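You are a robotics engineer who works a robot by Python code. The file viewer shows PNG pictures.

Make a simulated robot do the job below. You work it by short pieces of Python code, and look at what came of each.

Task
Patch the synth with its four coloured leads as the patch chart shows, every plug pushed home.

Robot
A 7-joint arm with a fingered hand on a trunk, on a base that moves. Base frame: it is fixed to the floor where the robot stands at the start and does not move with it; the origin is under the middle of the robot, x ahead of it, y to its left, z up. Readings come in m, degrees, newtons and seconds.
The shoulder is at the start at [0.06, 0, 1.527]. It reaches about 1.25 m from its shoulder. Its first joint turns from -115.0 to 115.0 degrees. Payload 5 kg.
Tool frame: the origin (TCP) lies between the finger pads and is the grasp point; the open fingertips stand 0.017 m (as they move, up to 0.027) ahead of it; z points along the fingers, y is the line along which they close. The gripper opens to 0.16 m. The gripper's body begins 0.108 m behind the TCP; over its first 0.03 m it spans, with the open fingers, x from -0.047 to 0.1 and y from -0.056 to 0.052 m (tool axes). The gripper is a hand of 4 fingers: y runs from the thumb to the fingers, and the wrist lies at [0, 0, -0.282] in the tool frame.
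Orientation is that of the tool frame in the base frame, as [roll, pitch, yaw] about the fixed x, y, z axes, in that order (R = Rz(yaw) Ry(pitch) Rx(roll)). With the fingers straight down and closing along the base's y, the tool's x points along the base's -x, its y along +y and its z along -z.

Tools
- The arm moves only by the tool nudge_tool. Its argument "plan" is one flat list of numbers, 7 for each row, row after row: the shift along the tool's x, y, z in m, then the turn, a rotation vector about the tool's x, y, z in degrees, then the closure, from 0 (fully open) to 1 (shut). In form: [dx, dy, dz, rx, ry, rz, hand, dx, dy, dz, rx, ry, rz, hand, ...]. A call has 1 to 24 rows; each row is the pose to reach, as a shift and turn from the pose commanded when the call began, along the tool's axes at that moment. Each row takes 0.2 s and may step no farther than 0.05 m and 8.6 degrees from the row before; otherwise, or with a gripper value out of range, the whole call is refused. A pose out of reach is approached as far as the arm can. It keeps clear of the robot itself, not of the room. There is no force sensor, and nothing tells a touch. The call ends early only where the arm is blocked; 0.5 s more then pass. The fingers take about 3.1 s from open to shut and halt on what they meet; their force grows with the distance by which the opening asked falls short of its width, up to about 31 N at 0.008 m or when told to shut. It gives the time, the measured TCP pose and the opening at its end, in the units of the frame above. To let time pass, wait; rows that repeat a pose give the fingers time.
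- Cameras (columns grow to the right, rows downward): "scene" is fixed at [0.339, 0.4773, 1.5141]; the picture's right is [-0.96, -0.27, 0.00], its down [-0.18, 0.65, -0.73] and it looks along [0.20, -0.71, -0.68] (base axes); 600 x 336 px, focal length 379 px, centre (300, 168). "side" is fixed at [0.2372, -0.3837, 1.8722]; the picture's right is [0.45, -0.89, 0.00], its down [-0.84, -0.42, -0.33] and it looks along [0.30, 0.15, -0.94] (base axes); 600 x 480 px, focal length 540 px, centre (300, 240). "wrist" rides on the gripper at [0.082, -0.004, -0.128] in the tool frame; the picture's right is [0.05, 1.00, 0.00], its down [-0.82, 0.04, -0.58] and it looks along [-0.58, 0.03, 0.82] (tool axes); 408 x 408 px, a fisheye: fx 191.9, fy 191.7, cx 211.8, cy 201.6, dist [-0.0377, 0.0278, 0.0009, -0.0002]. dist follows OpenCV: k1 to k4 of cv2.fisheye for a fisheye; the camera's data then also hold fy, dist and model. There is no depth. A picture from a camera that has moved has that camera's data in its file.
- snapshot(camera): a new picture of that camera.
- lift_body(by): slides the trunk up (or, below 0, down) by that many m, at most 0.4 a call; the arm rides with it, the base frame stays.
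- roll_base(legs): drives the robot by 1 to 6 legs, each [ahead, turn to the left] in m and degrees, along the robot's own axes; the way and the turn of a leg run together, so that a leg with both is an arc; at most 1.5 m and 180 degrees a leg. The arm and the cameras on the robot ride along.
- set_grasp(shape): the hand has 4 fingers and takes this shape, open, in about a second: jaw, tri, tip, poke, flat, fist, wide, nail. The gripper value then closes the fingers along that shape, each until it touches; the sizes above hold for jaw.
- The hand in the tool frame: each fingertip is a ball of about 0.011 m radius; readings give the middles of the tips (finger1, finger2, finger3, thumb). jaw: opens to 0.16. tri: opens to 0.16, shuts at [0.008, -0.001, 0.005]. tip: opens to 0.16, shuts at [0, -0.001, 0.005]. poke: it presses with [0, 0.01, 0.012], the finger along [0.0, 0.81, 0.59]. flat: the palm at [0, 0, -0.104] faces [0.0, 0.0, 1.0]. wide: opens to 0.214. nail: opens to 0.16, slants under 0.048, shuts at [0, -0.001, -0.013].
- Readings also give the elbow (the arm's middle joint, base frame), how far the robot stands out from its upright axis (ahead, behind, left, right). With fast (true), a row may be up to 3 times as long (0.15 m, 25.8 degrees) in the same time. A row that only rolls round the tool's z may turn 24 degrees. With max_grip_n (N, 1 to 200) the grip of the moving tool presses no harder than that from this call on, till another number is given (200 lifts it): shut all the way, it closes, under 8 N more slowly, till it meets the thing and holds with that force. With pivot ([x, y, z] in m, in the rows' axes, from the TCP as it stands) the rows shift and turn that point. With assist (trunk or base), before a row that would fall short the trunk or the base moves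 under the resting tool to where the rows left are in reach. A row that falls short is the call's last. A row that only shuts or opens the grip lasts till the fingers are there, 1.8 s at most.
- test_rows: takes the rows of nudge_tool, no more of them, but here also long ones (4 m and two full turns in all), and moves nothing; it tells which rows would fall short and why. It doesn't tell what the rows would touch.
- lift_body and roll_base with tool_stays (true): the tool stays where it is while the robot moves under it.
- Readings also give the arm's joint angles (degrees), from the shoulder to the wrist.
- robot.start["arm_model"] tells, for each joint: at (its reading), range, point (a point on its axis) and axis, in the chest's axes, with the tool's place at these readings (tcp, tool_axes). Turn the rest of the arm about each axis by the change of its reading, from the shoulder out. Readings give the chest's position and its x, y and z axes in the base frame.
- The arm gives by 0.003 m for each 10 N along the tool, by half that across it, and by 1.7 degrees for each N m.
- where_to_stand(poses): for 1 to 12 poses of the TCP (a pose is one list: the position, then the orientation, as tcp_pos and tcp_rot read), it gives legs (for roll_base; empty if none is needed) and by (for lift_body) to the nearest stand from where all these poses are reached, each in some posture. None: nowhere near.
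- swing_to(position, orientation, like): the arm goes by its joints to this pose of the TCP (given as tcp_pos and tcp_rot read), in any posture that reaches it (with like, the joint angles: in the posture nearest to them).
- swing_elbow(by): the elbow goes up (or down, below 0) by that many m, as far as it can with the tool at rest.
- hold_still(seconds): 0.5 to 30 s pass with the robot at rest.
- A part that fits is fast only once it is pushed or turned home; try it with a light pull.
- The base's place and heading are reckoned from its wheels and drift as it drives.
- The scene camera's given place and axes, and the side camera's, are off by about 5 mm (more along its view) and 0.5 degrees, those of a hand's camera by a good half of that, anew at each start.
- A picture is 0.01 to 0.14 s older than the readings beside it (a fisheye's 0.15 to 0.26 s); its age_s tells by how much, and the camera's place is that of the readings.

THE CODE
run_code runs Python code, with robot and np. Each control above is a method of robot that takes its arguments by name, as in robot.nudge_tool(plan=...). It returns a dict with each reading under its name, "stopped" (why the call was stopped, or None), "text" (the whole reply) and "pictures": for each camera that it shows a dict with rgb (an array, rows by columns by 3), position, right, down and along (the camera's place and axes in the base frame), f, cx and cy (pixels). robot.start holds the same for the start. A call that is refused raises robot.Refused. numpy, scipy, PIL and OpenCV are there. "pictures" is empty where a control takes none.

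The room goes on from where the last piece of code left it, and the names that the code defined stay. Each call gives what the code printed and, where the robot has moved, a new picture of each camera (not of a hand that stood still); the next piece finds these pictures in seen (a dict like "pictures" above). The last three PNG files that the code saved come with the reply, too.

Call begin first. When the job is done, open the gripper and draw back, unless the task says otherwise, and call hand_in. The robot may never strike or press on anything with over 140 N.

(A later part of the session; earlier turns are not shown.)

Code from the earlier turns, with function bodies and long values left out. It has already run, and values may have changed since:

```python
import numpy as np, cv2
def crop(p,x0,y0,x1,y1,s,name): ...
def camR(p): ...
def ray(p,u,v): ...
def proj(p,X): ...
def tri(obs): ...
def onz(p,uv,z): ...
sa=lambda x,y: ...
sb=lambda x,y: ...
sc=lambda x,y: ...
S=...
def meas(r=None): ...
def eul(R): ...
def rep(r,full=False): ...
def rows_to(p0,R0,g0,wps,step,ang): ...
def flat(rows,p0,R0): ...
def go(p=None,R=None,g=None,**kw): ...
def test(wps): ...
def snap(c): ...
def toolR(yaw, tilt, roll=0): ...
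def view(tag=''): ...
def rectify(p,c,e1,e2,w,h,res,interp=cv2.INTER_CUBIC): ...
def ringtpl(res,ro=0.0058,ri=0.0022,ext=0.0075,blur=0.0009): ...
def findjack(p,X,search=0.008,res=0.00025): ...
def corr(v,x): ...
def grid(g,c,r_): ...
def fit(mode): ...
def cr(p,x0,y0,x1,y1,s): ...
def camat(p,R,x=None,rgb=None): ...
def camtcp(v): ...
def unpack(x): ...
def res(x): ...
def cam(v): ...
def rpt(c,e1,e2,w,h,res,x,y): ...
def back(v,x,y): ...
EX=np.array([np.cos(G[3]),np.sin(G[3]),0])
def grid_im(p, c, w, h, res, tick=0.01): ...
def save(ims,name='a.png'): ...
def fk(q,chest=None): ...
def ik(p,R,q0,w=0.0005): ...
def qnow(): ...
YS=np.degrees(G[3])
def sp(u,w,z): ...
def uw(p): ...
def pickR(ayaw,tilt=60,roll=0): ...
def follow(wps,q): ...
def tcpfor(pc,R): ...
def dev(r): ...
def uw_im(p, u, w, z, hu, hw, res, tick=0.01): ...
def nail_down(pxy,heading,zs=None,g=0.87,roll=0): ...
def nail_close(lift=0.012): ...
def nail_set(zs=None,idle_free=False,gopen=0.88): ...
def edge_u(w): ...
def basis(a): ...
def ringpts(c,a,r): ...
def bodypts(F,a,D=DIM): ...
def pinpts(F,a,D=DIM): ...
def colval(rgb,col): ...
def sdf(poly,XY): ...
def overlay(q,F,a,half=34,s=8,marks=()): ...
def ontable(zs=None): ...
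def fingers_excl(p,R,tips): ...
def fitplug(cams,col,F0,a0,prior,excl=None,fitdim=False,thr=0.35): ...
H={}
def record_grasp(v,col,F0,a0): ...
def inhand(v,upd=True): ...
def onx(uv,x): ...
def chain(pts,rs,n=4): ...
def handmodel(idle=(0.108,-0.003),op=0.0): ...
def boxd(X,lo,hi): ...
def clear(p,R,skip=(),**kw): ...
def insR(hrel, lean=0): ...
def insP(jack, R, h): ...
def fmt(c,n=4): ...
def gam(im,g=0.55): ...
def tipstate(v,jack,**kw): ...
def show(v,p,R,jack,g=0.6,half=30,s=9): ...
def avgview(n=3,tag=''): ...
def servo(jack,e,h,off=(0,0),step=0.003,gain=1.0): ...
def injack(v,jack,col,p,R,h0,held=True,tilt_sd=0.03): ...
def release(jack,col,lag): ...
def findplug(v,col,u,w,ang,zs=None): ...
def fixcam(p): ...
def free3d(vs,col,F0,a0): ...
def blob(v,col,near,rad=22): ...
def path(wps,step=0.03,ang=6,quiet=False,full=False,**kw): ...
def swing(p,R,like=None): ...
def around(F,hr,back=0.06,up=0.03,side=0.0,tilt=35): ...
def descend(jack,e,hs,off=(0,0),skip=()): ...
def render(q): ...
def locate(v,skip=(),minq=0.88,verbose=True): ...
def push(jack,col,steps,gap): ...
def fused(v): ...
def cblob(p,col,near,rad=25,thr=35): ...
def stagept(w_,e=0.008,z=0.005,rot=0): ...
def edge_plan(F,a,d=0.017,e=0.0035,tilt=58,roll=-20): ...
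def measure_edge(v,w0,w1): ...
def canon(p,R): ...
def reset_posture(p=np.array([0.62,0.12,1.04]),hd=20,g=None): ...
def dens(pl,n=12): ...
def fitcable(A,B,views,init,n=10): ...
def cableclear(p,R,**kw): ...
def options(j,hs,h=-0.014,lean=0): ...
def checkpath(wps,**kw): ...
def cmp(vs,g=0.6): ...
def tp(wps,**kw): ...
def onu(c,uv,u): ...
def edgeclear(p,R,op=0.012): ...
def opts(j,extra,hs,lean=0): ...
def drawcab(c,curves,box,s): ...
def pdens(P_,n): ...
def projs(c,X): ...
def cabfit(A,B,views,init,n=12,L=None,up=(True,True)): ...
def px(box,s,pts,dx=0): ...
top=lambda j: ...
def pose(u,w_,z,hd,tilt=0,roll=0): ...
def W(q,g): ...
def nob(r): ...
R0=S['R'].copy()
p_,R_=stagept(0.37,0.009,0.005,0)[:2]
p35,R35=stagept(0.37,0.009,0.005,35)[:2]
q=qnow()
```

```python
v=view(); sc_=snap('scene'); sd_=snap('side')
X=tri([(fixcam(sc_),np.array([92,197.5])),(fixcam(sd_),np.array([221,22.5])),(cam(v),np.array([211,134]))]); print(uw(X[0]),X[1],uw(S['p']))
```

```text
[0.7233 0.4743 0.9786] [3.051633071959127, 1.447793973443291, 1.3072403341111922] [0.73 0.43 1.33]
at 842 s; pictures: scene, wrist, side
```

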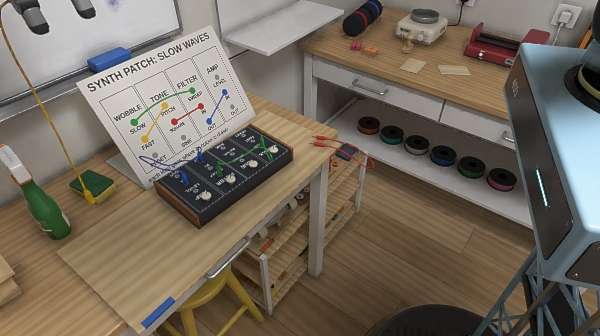

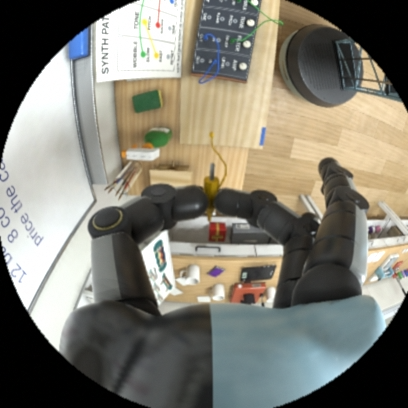

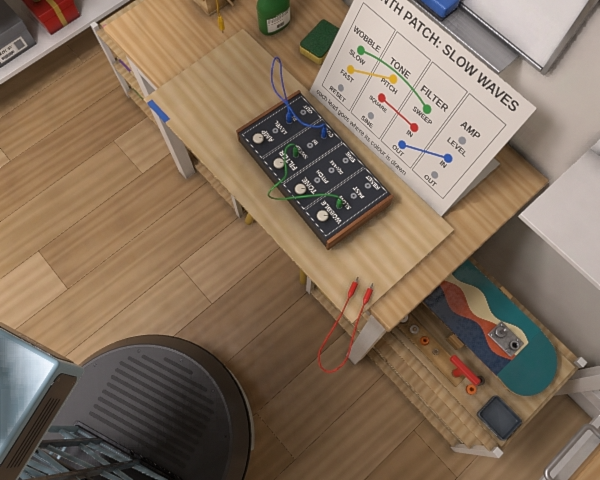

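```python
R95=toolR(YS+97,0)
tp([(sp(0.775,0.42,1.22),R95,1.0),(sp(0.77,0.42,1.185),R95,1.0),(sp(0.73,0.41,1.13),R95,1.0),(sp(0.66,0.39,1.02),R95,1.0),(sp(0.60,0.375,0.92),toolR(YS+100,0),1.0),(sp(0.565,0.37,0.865),toolR(YS+100,0),1.0)],step=0.01,ang=4)
print(S['last']['elbow'],S['last']['gripper_width'],S['last']['joint angles'])
```

```text
every row is in reach
fingertips at the last pose, as now bent (base frame): [[0.566, 0.082, 0.863], [0.66, 0.086, 0.876], [0.583, 0.139, 0.863], [0.686, 0.078, 0.879]]
t 854.8 stop None p [0.6707 0.0824 0.8653] rot [-179.9, -0.1, -106.1] w 0.0028 dp_mm [ 0.4 -0.2  0.3] dR [-0.12 -0.07  0.09]
[0.4196, 0.3427, 1.4387] 0.0028 [-47.6, 80.2, -52.1, 104.5, 89.0, 50.9, 143.0]
at 855 s; pictures: scene, wrist, side
```

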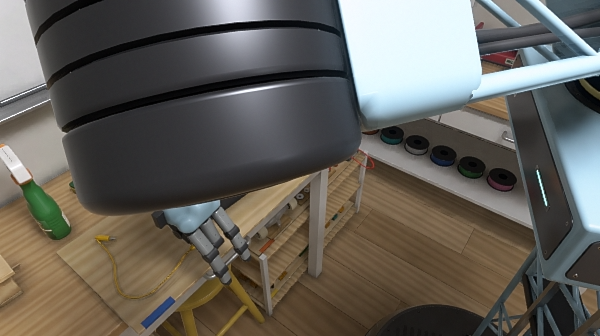

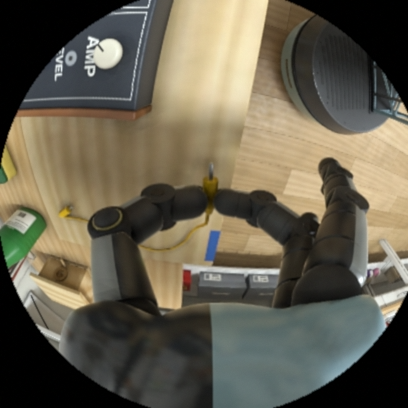

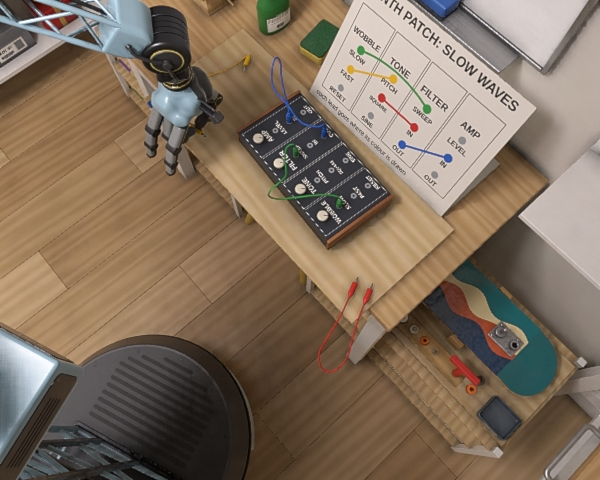

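```python
r=robot.swing_elbow(by=0.1); print(r['stopped'],r['elbow'],r['joint angles'],r['gripper_width'],r['tcp_pos'],S['p'])
v=avgview(3)
print(measure_edge(v,0.33,0.42), edge_u(0.37))
save([cr(v,130,120,300,280,5)])
```

```text
None [0.4715, 0.2379, 1.5356] [-32.7, 67.1, -31.3, 104.6, 69.7, 30.6, 148.8] 0.0028 [0.6707, 0.0828, 0.8654] [0.6703 0.0826 0.865 ]
[ 0.8  1.   0.8  1.4  1.4  5.  -3.4] 0.53884
at 857 s; pictures: scene, wrist, side, a.png
```

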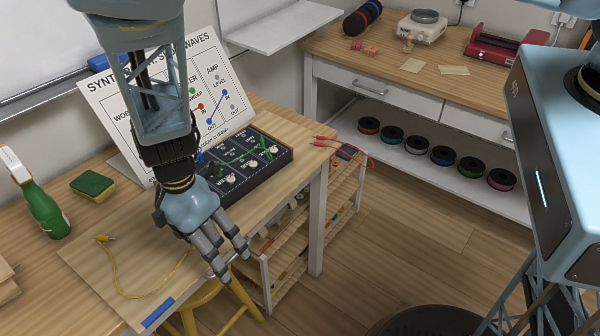

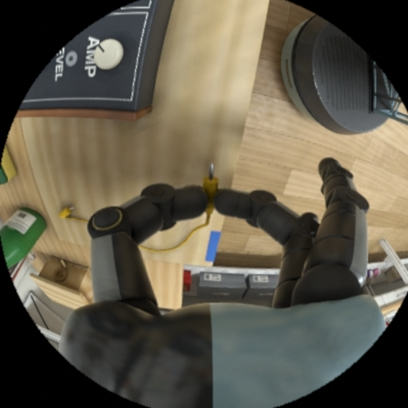

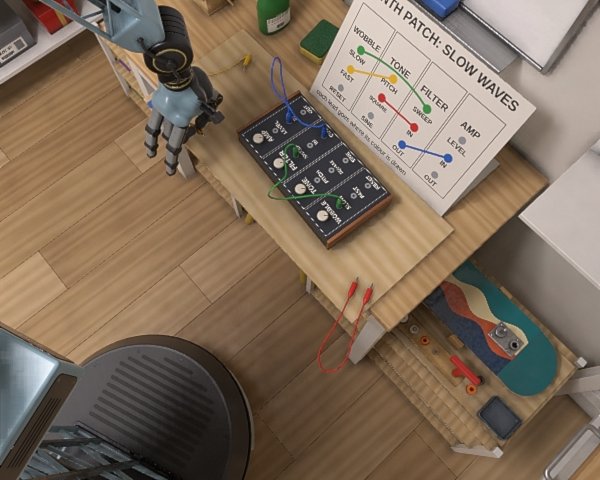

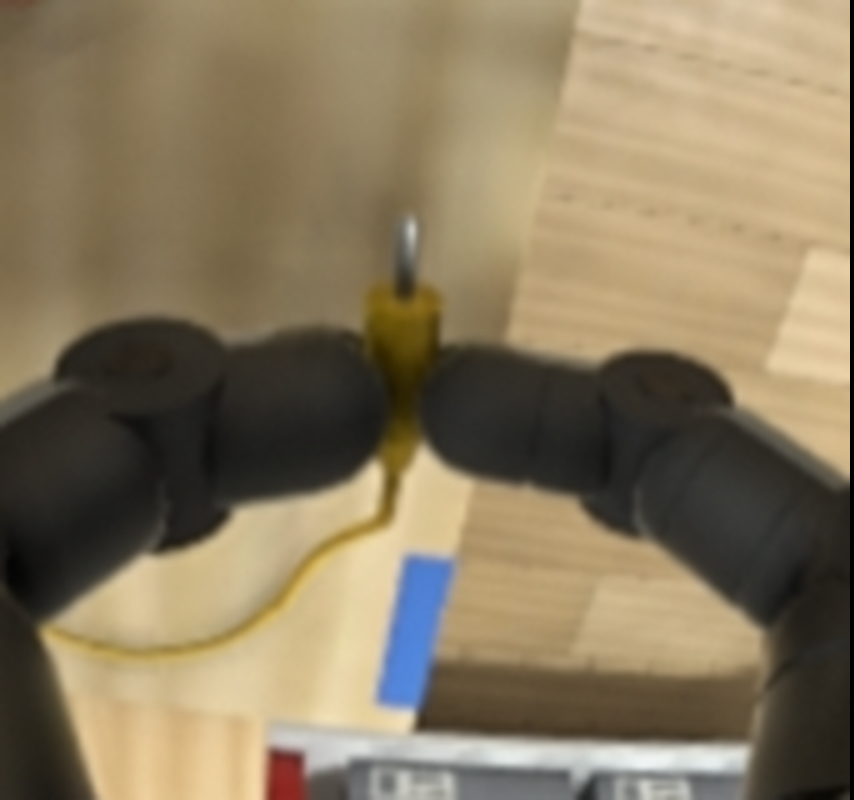

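```python
def SW(w_,e,z,rot,g=1.0):
    p_,R_=stagept(w_,e,z,rot)[:2]; return (p_,R_,g)
tp([SW(0.37,0.012,0.02,10),SW(0.37,0.011,0.008,10)],step=0.006,ang=4)
va=view()
tp([SW(0.37,0.011,0.006,30)],step=0.006,ang=4)
vb=view()
tp([SW(0.37,0.009,0.004,0)],step=0.006,ang=4)
vc=avgview(2)
print(S['last']['elbow'],S['last']['gripper_width'],S['last']['joint angles'])
save([cr(x,140,140,280,280,4) for x in (va,vb,vc)])
```

```text
every row is in reach
fingertips at the last pose, as now bent (base frame): [[0.551, 0.08, 0.817], [0.644, 0.092, 0.831], [0.564, 0.138, 0.817], [0.671, 0.086, 0.832]]
t 859.4 stop None p [0.6542 0.0884 0.8194] rot [180.0, -0.3, -101.7] w 0.0028 dp_mm [-1.  -1.2 -0.1] dR [-0.29  0.06 -0.31]
every row is in reach
fingertips at the last pose, as now bent (base frame): [[0.561, 0.044, 0.815], [0.644, 0.087, 0.829], [0.553, 0.104, 0.815], [0.671, 0.091, 0.83]]
t 861.4 stop None p [0.6557 0.0895 0.8186] rot [180.0, 0.0, -81.4] w 0.0028 dp_mm [0.5 0.4 1.1] dR [-0.    0.   -0.01]
every row is in reach
fingertips at the last pose, as now bent (base frame): [[0.549, 0.099, 0.813], [0.643, 0.095, 0.827], [0.572, 0.155, 0.813], [0.668, 0.085, 0.828]]
t 863.8 stop None p [0.6543 0.0902 0.8168] rot [179.8, 0.1, -111.2] w 0.0028 dp_mm [ 0.8 -0.6  1.3] dR [0.17 0.15 0.19]
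[0.4868, 0.233, 1.5029] 0.0028 [-31.2, 71.1, -27.5, 103.4, 74.7, 27.2, 150.0]
at 864 s; pictures: scene, wrist, side, a.png
```

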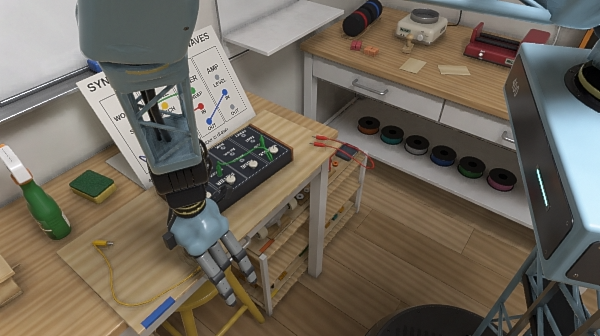

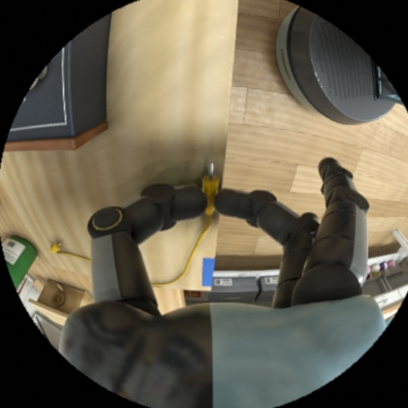

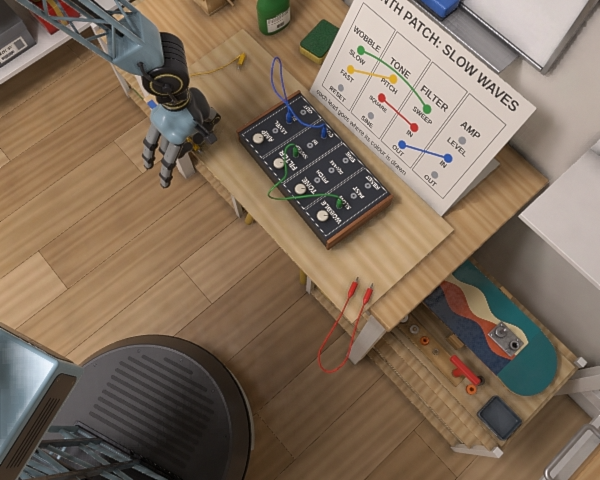

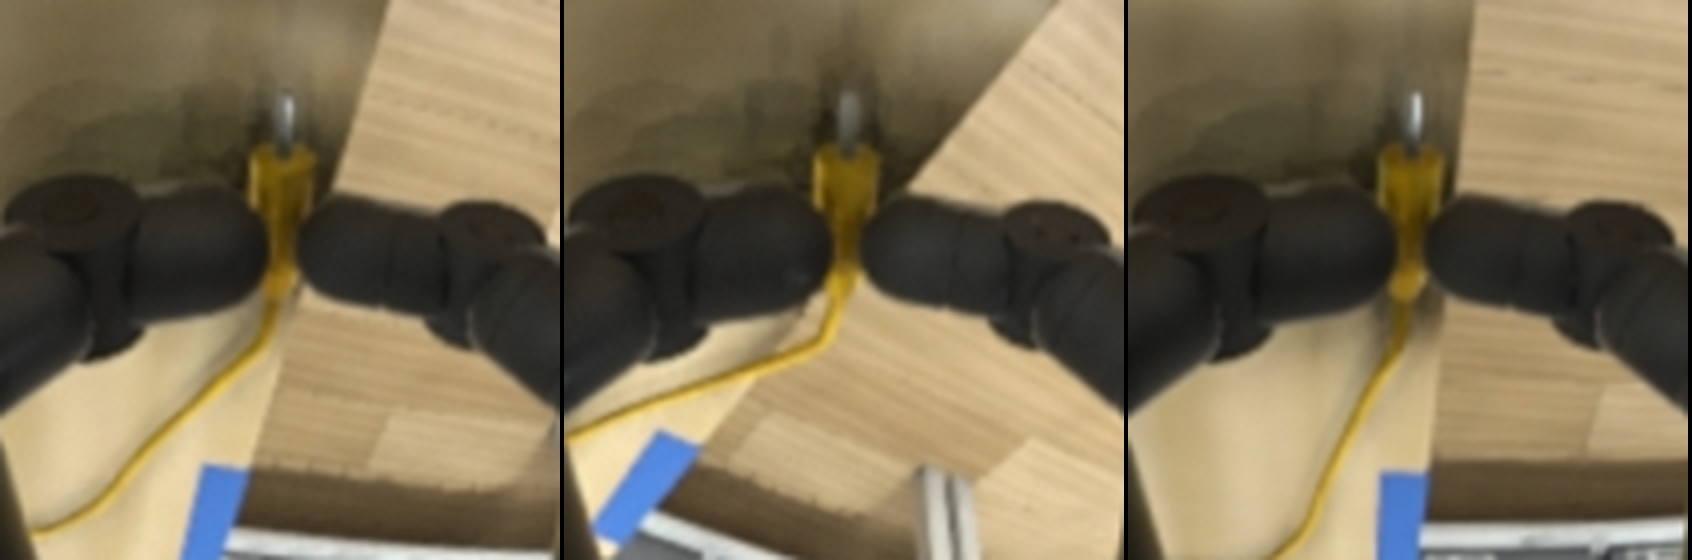

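```python
tp([SW(0.37,0.009,0.001,0)],step=0.003)
ims=[]
for g in (0.955,0.93,0.90,0.86):
    go(g=g); robot.hold_still(seconds=0.5); ims.append(cr(view(),160,140,260,260,4))
save(ims)
```

```text
every row is in reach
fingertips at the last pose, as now bent (base frame): [[0.549, 0.099, 0.81], [0.643, 0.095, 0.824], [0.572, 0.155, 0.81], [0.668, 0.085, 0.825]]
t 867.6 stop None p [0.655  0.0901 0.8119] rot [179.9, 0.1, -111.1] w 0.0028 dp_mm [ 1.5 -0.7 -0.6] dR [0.13 0.06 0.29]
t 868.7 stop None p [0.6549 0.0904 0.8123] rot [179.9, 0.1, -111.1] w 0.0071 dp_mm [ 1.4 -0.4 -0.2] dR [0.13 0.06 0.29]
t 870.3 stop None p [0.6549 0.0903 0.8123] rot [179.9, 0.1, -111.1] w 0.0093 dp_mm [ 1.4 -0.5 -0.2] dR [0.13 0.06 0.29]
t 871.9 stop None p [0.6549 0.0903 0.8122] rot [179.9, 0.1, -111.1] w 0.0137 dp_mm [ 1.4 -0.5 -0.3] dR [0.13 0.06 0.29]
t 873.7 stop None p [0.6549 0.0904 0.8122] rot [179.9, 0.1, -111.1] w 0.0197 dp_mm [ 1.4 -0.4 -0.3] dR [0.13 0.06 0.29]
at 875 s; pictures: scene, wrist, side, a.png
```

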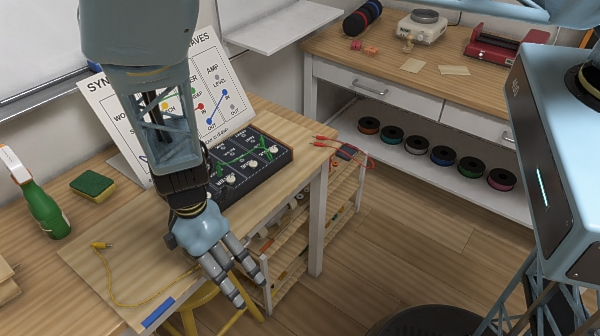

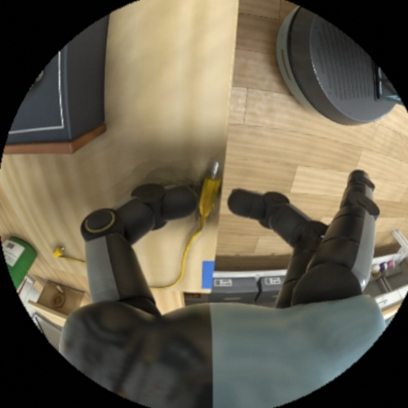

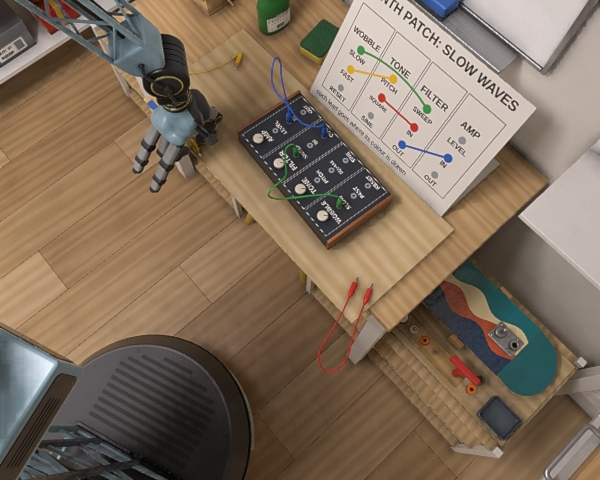

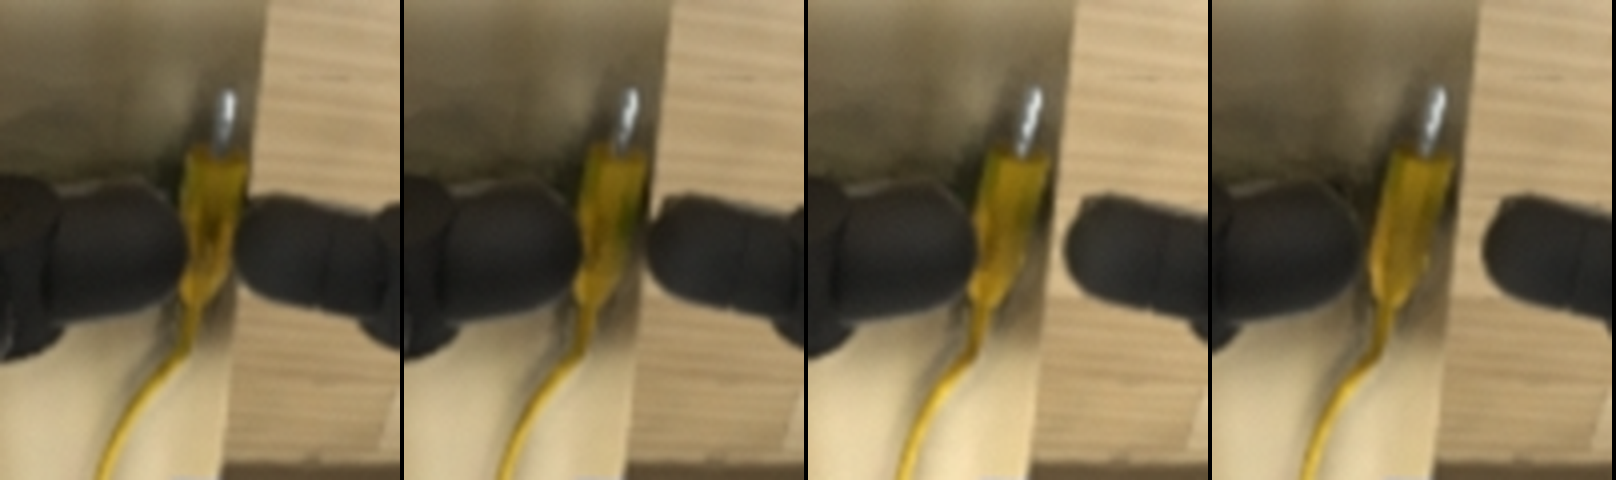

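```python
go(g=0.82)
tp([SW(0.37,0.009,0.02,0,0.82),SW(0.37,0.009,0.05,0,0.8)],step=0.008)
v=avgview(3)
F,a,an,im=findplug(v,'y',0.546,0.355,-93)
print(measure_edge(v,0.31,0.40))
for d_ in (0,0.017,0.03):
    U=uw(F-a*d_); print(d_,U,round((U[0]-edge_u(U[1]))*1000,1))
save([im])
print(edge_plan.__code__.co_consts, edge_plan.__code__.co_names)
pc,Rp=edge_plan(F,a,d=0.018); print(uw(pc),np.round(Rp,2))
```

```text
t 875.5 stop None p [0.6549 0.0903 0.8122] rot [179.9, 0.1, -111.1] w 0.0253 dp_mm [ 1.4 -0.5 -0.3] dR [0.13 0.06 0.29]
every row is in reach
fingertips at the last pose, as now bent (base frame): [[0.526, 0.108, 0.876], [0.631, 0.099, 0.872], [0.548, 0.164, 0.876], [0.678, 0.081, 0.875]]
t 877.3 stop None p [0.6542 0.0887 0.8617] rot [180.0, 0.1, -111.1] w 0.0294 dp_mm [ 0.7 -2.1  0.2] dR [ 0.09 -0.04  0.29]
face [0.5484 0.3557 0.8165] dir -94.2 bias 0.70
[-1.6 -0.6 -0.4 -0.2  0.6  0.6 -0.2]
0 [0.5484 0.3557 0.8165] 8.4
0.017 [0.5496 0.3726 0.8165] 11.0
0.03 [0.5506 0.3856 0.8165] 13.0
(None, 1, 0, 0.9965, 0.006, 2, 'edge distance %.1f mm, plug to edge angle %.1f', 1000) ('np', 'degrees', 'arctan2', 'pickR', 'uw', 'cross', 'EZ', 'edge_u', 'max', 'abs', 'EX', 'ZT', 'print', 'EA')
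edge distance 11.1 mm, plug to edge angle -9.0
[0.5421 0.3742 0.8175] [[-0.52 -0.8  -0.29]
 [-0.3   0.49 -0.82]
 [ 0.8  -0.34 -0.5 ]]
at 878 s; pictures: scene, wrist, side, a.png
```

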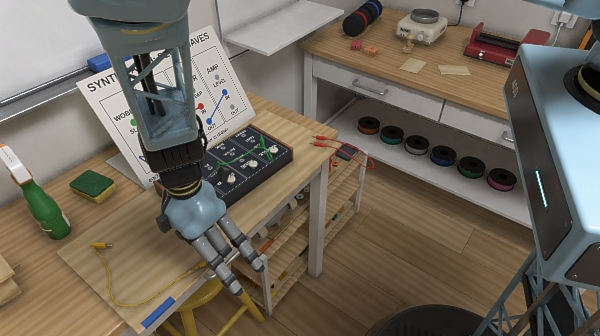

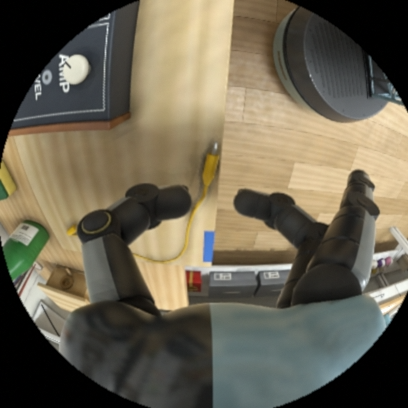

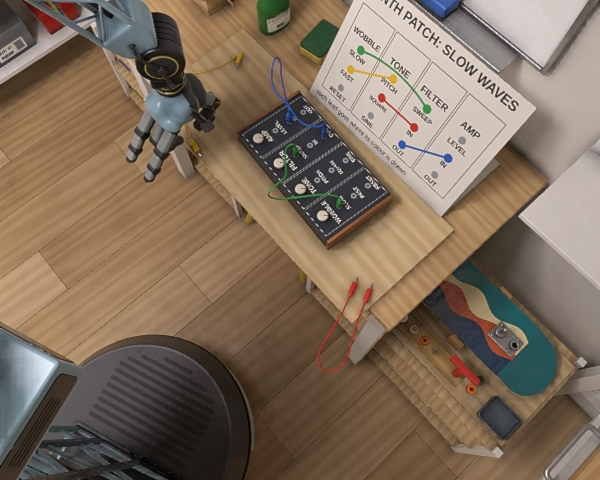

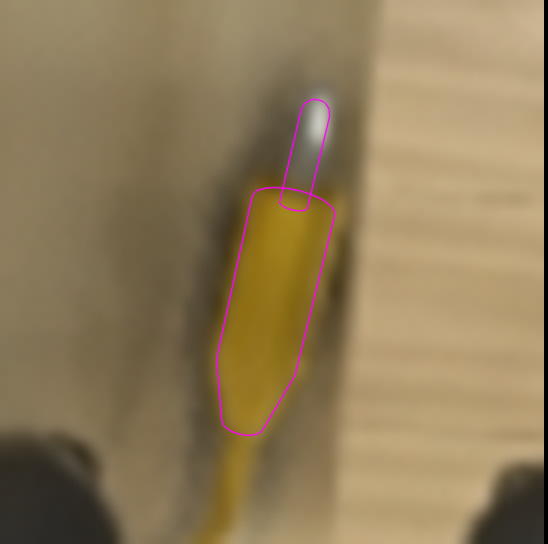

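```python
FY,AY=F.copy(),a.copy()
tp([(sp(0.55,0.35,1.02),S['R'],0.8)],step=0.025)
robot.set_grasp(shape='tip'); S['g']=0
go(g=0.8)
for hd in (185,275,365):
    tp([(sp(0.55,0.33,1.04),toolR(YS+hd,0),0.8)],ang=8)
    print(S['last']['elbow'],S['last']['joint angles'])
ph=tcpfor(pc+np.array([0,0,0.05]),Rp)
r=test([(sp(0.55,0.36,1.0),toolR(YS+60,-20)),(ph,Rp),(tcpfor(pc,Rp),Rp)])
print(canon(tcpfor(pc,Rp),Rp))
```

```text
every row is in reach
fingertips at the last pose, as now bent (base frame): [[0.521, 0.089, 1.035], [0.624, 0.081, 1.031], [0.543, 0.145, 1.035], [0.674, 0.061, 1.034]]
t 879.7 stop None p [0.6497 0.071  1.0187] rot [179.9, 0.1, -111.1] w 0.0294 dp_mm [ 1.7 -0.3 -1.3] dR [0.13 0.06 0.29]
t 883.8 stop None p [0.6498 0.0712 1.0186] rot [179.9, 0.1, -111.1] w 0.0302 dp_mm [ 1.8 -0.1 -1.4] dR [0.13 0.06 0.29]
every row is in reach
fingertips at the last pose, as now bent (base frame): [[0.623, -0.072, 1.054], [0.631, 0.032, 1.034], [0.567, -0.051, 1.053], [0.65, 0.08, 1.036]]
t 886.6 stop None p [0.6408 0.0525 1.0405] rot [179.9, -0.1, -21.1] w 0.0309 dp_mm [ 1.6 -0.9  0.5] dR [-0.13 -0.06  0.09]
[0.4052, 0.1412, 1.7127] [-25.2, 43.9, -24.5, 115.7, 37.2, 28.1, 84.3]
every row is in reach
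fingertips at the last pose, as now bent (base frame): [[0.767, 0.036, 1.055], [0.663, 0.044, 1.033], [0.745, -0.02, 1.055], [0.612, 0.064, 1.036]]
t 889.4 stop None p [0.6395 0.0536 1.0407] rot [179.9, 0.0, 68.9] w 0.0309 dp_mm [0.3 0.2 0.7] dR [-0.04 -0.09  0.09]
[0.4143, 0.0515, 1.7266] [-8.4, 40.9, -3.8, 115.9, 6.6, 23.2, 20.5]
every row is in reach
fingertips at the last pose, as now bent (base frame): [[0.656, 0.181, 1.055], [0.649, 0.078, 1.033], [0.712, 0.159, 1.055], [0.629, 0.026, 1.036]]
t 892.3 stop None p [0.6387 0.0524 1.0418] rot [-179.9, 0.4, 158.8] w 0.0309 dp_mm [-0.5 -1.   1.8] dR [-0.24 -0.34 -0.01]
[0.4228, -0.0346, 1.722] [7.7, 41.9, 15.9, 116.1, -25.9, 25.2, -40.8]
every row is in reach
fingertips at the last pose, as now bent (base frame): [[0.541, 0.165, 0.808], [0.629, 0.108, 0.807], [0.572, 0.183, 0.76], [0.674, 0.084, 0.827]]
[-37.4399  90.2495 -19.3346  64.4277 -17.0055  75.1135 -96.8573]
at 892 s; pictures: scene, wrist, side
```

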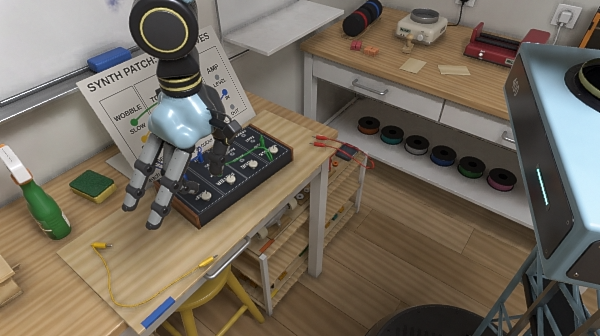

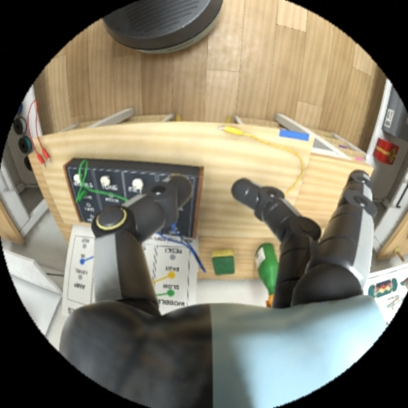

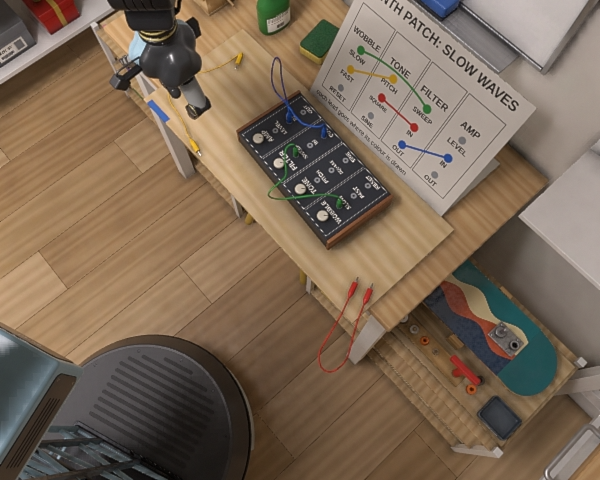

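```python
tp([(sp(0.55,0.36,1.0),toolR(YS+60,-20),0.8),(tcpfor(pc+np.array([0,0,0.10]),Rp),Rp,0.8)],step=0.02,ang=7)
print(S['last']['elbow'],S['last']['joint angles'])
tp([(tcpfor(pc+np.array([0,0,0.035]),Rp),Rp,0.8)],step=0.015)
print(S['last']['elbow'],S['last']['joint angles'])
v=avgview(3)
U=uw(FY)
F,a,an,im=findplug(v,'y',U[0],U[1],-94)
print(measure_edge(v,0.31,0.40))
save([im,cr(v,140,120,290,270,4)])
```

```text
every row is in reach
fingertips at the last pose, as now bent (base frame): [[0.541, 0.165, 0.908], [0.629, 0.108, 0.907], [0.572, 0.183, 0.86], [0.674, 0.084, 0.927]]
t 896.2 stop None p [0.6509 0.1013 0.9186] rot [-145.6, -52.7, -150.1] w 0.0309 dp_mm [-1.3  0.2 -1. ] dR [ 0.11 -0.09 -0.11]
[0.5287, 0.1641, 1.4421] [-18.5, 77.9, 12.2, 75.1, -48.6, 86.7, -80.0]
every row is in reach
fingertips at the last pose, as now bent (base frame): [[0.541, 0.165, 0.843], [0.629, 0.108, 0.842], [0.572, 0.183, 0.795], [0.674, 0.083, 0.862]]
t 897.6 stop None p [0.649  0.1008 0.8546] rot [-145.5, -52.5, -150.2] w 0.0309 dp_mm [-3.2 -0.3 -0. ] dR [ 0.16 -0.3  -0.13]
[0.5324, 0.1699, 1.3799] [-18.9, 85.6, 12.2, 68.3, -49.8, 86.0, -79.6]
face [0.5482 0.3547 0.8165] dir -97.4 bias 0.54
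[-1.4 -1.4 -1.6 -2.6 -2.8 -0.6 -0.4]
at 898 s; pictures: scene, wrist, side, a.png
```

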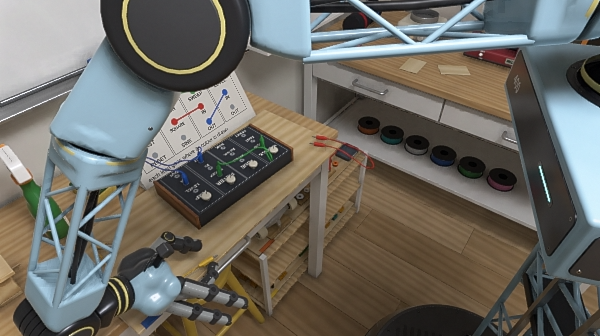

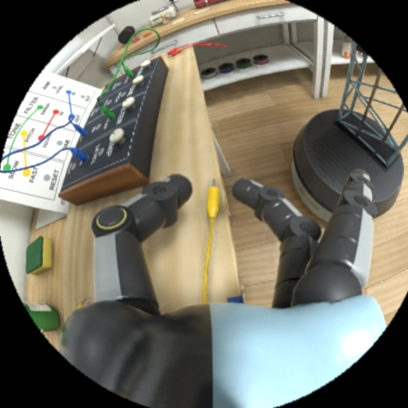

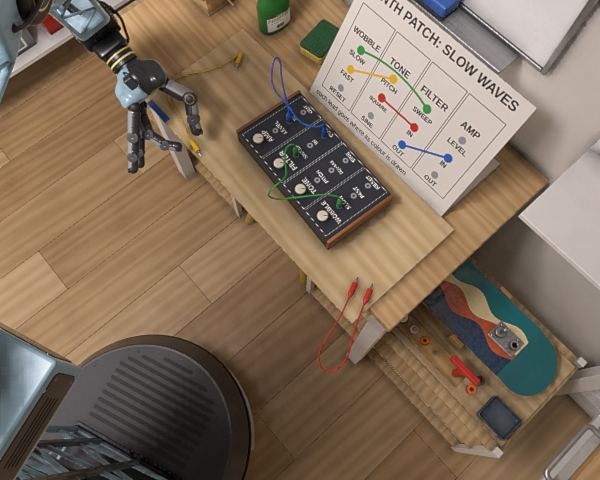

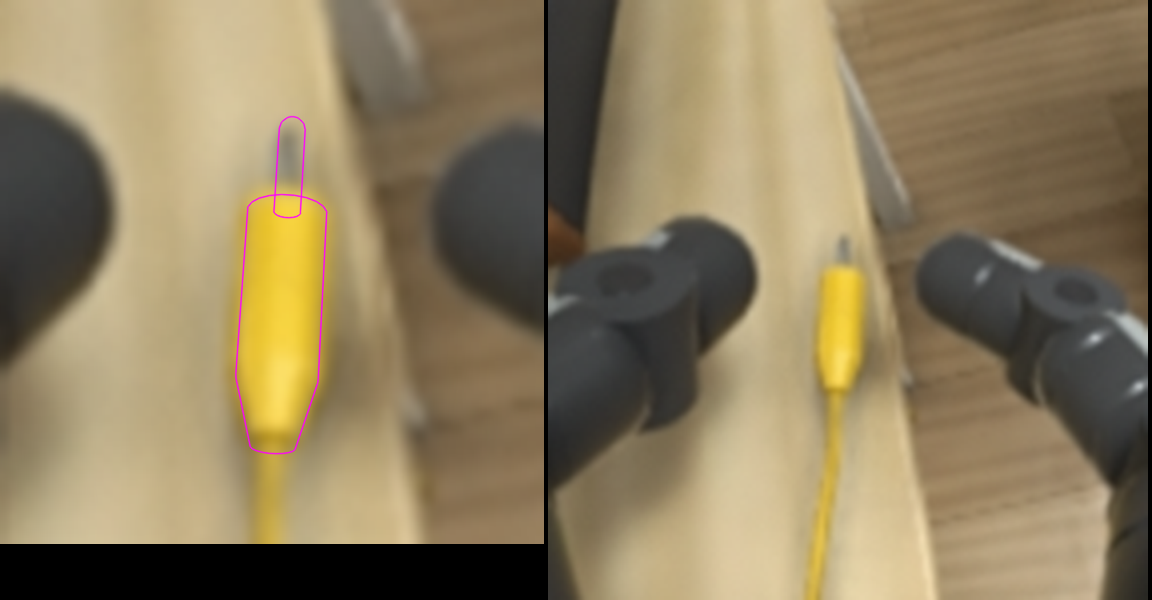

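```python
Fm=(F+FY)/2; am_=(a+AY); am_/=np.linalg.norm(am_)
pc,Rp=edge_plan(Fm,am_,d=0.018,e=0.003)
print(uw(pc),fmt(clear(tcpfor(pc,Rp),Rp,op=0.012)))
dz=lambda z: np.array([0,0,z])
tp([(tcpfor(pc+dz(0.012)+EX*0.002,Rp),Rp,0.79),(tcpfor(pc+dz(-0.003)+EX*0.001,Rp),Rp,0.79)],step=0.005)
ims=[cr(view(),160,140,270,250,4)]
for g,z in ((0.84,-0.002),(0.88,-0.001)):
    go(p=tcpfor(pc+dz(z),Rp),g=g,max_grip_n=5); ims.append(cr(view(),160,140,270,250,4))
save(ims)
```

```text
edge distance 11.5 mm, plug to edge angle -10.6
[0.5416 0.374  0.8175] thumb-board 4 f2-board 11 f3-board 22 palm-board 23
every row is in reach
fingertips at the last pose, as now bent (base frame): [[0.543, 0.168, 0.805], [0.63, 0.108, 0.804], [0.575, 0.185, 0.757], [0.674, 0.082, 0.824]]
t 900.3 stop None p [0.6531 0.101  0.8173] rot [-145.6, -52.9, -151.4] w 0.0316 dp_mm [0.4 0.4 0.7] dR [0.01 0.08 0.19]
t 901.5 stop None p [0.6526 0.1005 0.8189] rot [-145.6, -52.9, -151.3] w 0.0251 dp_mm [ 0.8 -0.6  1.3] dR [0.01 0.08 0.29]
t 903.0 stop None p [0.6527 0.1009 0.8178] rot [-145.6, -52.8, -151.3] w 0.0198 dp_mm [ 0.9 -0.2 -0.8] dR [ 0.06 -0.01  0.29]
at 903 s; pictures: scene, wrist, side, a.png
```

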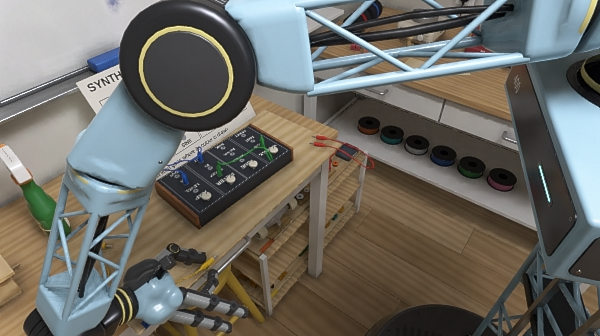

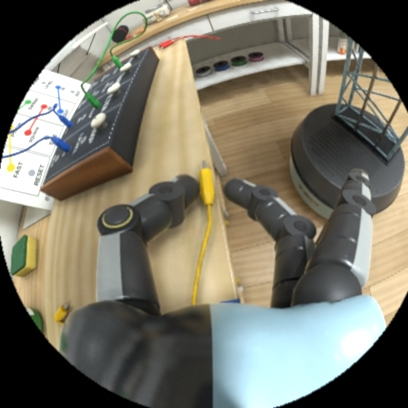

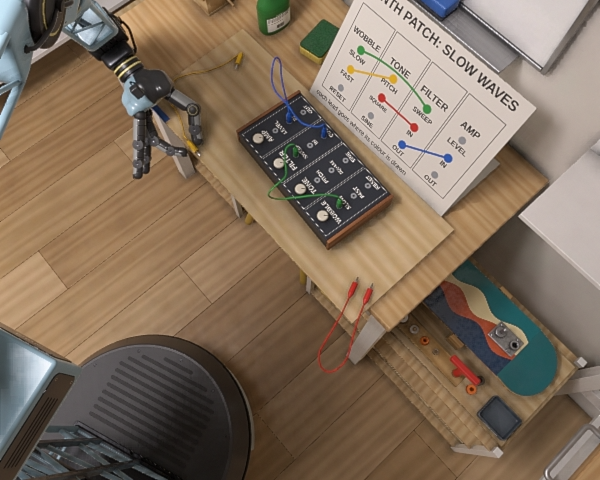

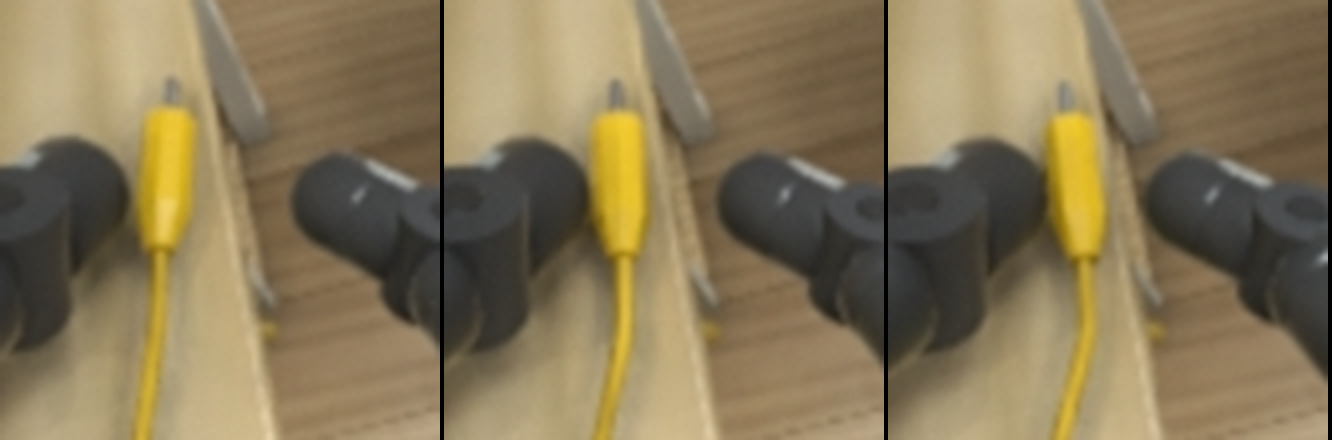

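```python
go(p=tcpfor(pc+dz(0.0),Rp),g=0.915); 
va=avgview(2)
U=uw(Fm); F,a,an,im=findplug(va,'y',U[0]-0.004,U[1],-85)
go(g=1.0); robot.hold_still(seconds=1.0)
v=avgview(3)
r=record_grasp(v,'y',F,a)
print(H, S['last']['gripper_width'])
p_,R_=fused(v)[:2]
save([im,overlay(cam(v),p_+R_@H['F'],R_@H['a'],half=40,s=7)])
```

```text
t 904.8 stop None p [0.6531 0.0998 0.8185] rot [-145.6, -52.8, -151.3] w 0.0146 dp_mm [ 1.3 -1.3 -1.1] dR [ 0.06 -0.01  0.29]
face [0.5432 0.3568 0.8165] dir -87.5 bias 0.62
t 906.3 stop None p [0.6524 0.0997 0.8195] rot [-145.5, -52.9, -151.3] w 0.0091 dp_mm [ 0.6 -1.4 -0.1] dR [-0.04  0.05  0.37]
in tool F [ 0.0082 -0.0016  0.0199] a [ 0.4831 -0.1321  0.8655] d 0.01696241129588291 off [-0.     -0.0017 -0.0002] bias 0.7282555299280213
{'F': array([ 0.0082, -0.0016,  0.0199]), 'a': array([ 0.4831, -0.1321,  0.8655]), 'col': 'y', 'F0': array([ 0.0082, -0.0016,  0.0199]), 'a0': array([ 0.4831, -0.1321,  0.8655])} 0.0091
at 908 s; pictures: scene, wrist, side, a.png
```

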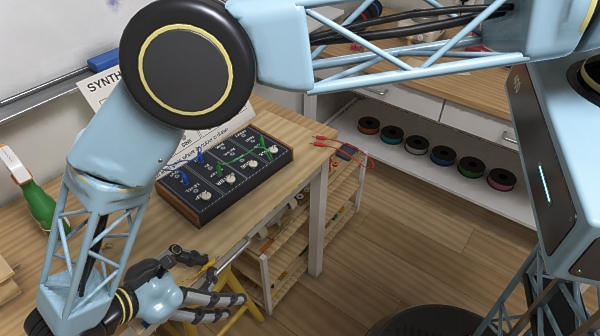

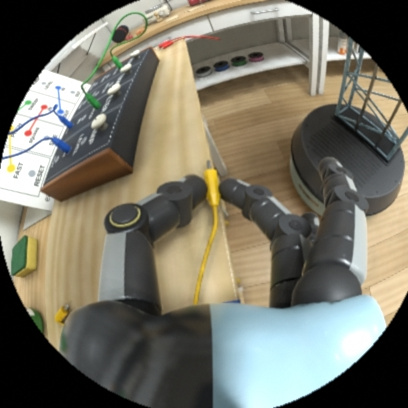

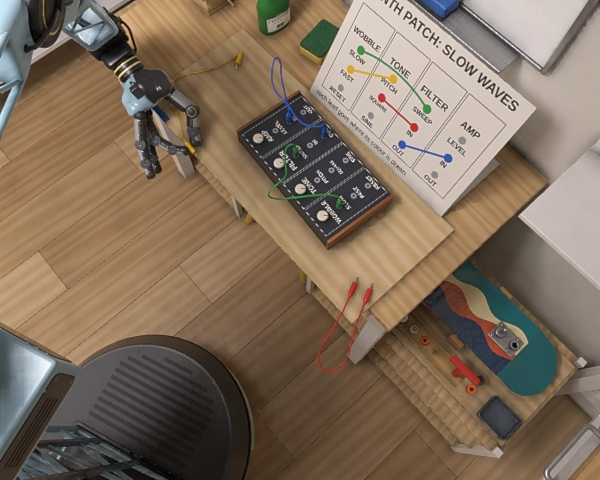

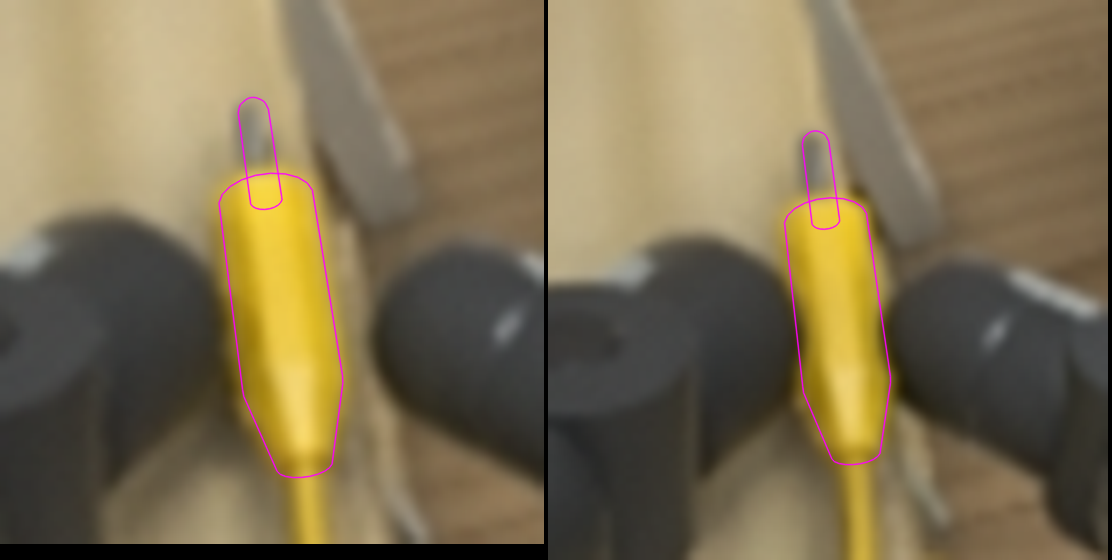

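```python
path([(S['p']+dz(0.015),Rp,1.0)],step=0.003)
v=avgview(3); inhand(v); print(H,S['last']['gripper_width'])
p_,R_=fused(v)[:2]
save([overlay(cam(v),p_+R_@H['F'],R_@H['a'],half=40,s=7)])
```

```text
t 909.2 stop None p [0.6518 0.0999 0.834 ] rot [-145.7, -52.8, -151.4] w 0.0077 dp_mm [-0.  -1.2 -0.6] dR [0.11 0.02 0.11]
inhand dF mm [-0.24 -0.06 -0.44] a [ 0.4827 -0.1391  0.8646] bias 0.66
{'F': array([ 0.008 , -0.0016,  0.0195]), 'a': array([ 0.4827, -0.1391,  0.8646]), 'col': 'y', 'F0': array([ 0.0082, -0.0016,  0.0199]), 'a0': array([ 0.4831, -0.1321,  0.8655])} 0.0077
at 910 s; pictures: scene, wrist, side, a.png
```

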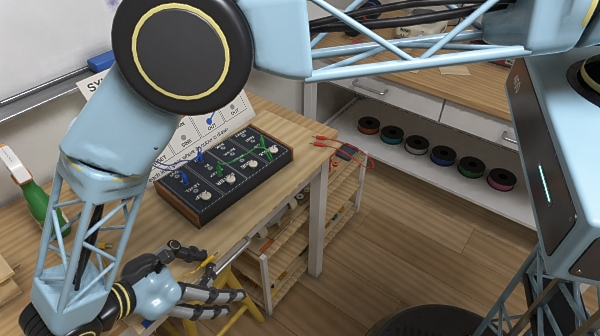

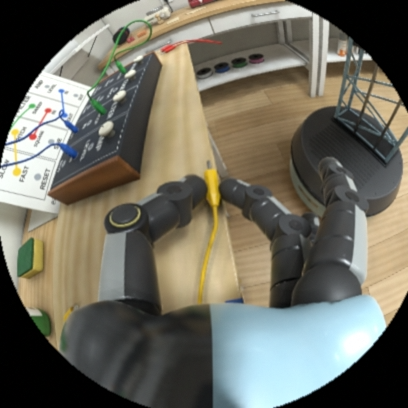

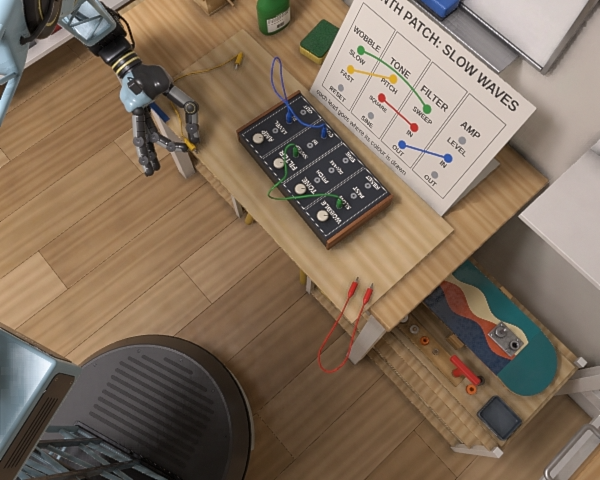

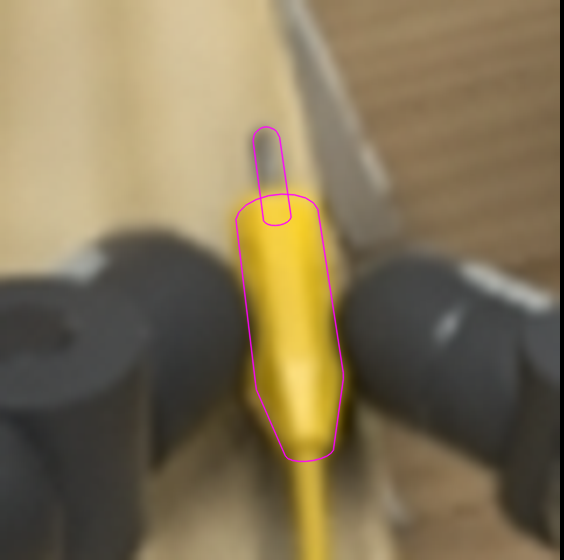

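```python
Rv95=insR(90)
print(np.round(Rv95,2))
tp([(S['p']+dz(0.07)+EX*0.02,Rp,1.0),(sp(0.59,0.39,0.98),pickR(-115,40,0),1.0),(sp(0.60,0.39,1.04),insR(80),1.0)],step=0.015,ang=5)
v=avgview(3); inhand(v,upd=False); print(S['last']['elbow'],S['last']['joint angles'],S['last']['gripper_width'])
```

```text
[[-0.45 -0.89  0.11]
 [-0.75  0.44  0.49]
 [-0.48  0.14 -0.86]]
every row is in reach
fingertips at the last pose, as now bent (base frame): [[0.614, 0.125, 1.038], [0.7, 0.097, 1.037], [0.648, 0.164, 1.066], [0.724, 0.078, 1.034]]
t 916.6 stop None p [0.7091 0.0862 1.0398] rot [171.0, 28.5, -130.3] w 0.0077 dp_mm [-1.4  1.1 -0.2] dR [-0.36  0.14  0.27]
inhand dF mm [ 0.29 -0.29  0.54] a [ 0.4829 -0.1329  0.8655] bias 0.25
[0.413, -0.2752, 1.6048] [42.0, 60.7, 49.0, 112.3, -41.2, 17.6, -117.0] 0.0077
at 917 s; pictures: scene, wrist, side
```

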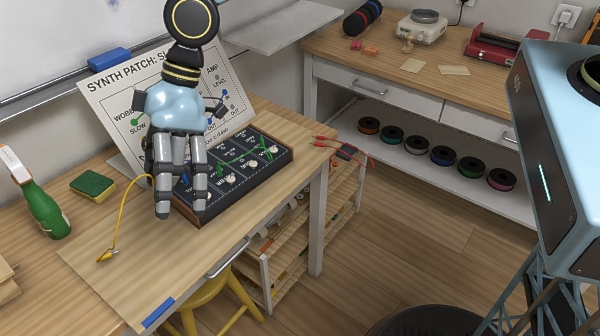

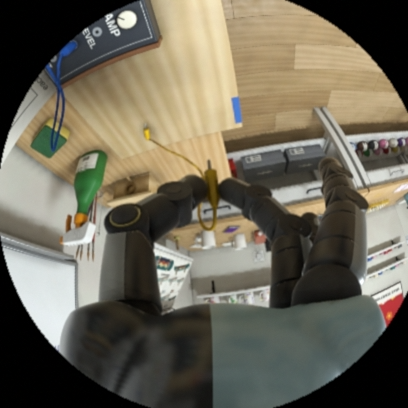

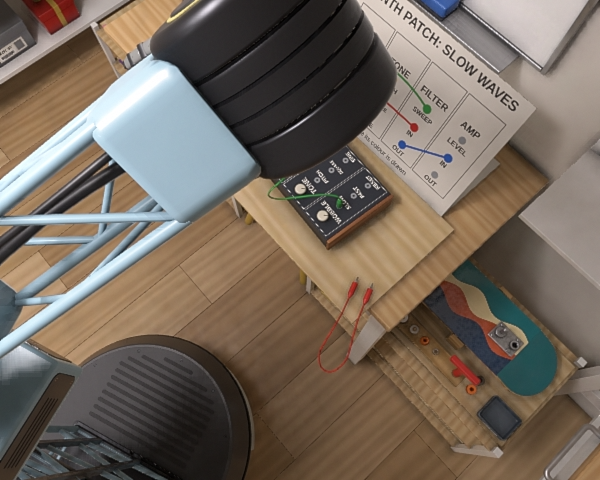

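```python
tp([(sp(0.585,0.39,1.09),insR(60),1.0),(sp(0.575,0.385,1.13),insR(45),1.0)],step=0.01,ang=4)
v=avgview(3); inhand(v,upd=False); print(S['last']['elbow'],S['last']['joint angles'],S['last']['gripper_width'])
```

```text
every row is in reach
fingertips at the last pose, as now bent (base frame): [[0.629, 0.179, 1.127], [0.684, 0.107, 1.127], [0.68, 0.193, 1.156], [0.693, 0.078, 1.124]]
t 922.5 stop None p [0.687  0.0904 1.1277] rot [171.1, 28.5, -165.2] w 0.0077 dp_mm [ 1.1 -1.3 -2.3] dR [-0.3   0.3   0.32]
inhand dF mm [ 0.39 -0.02  0.7 ] a [ 0.4833 -0.1285  0.866 ] bias -0.13
[0.3621, -0.0978, 1.7689] [21.6, 35.0, 27.2, 126.7, -21.7, -4.0, -87.3] 0.0077
at 923 s; pictures: scene, wrist, side
```

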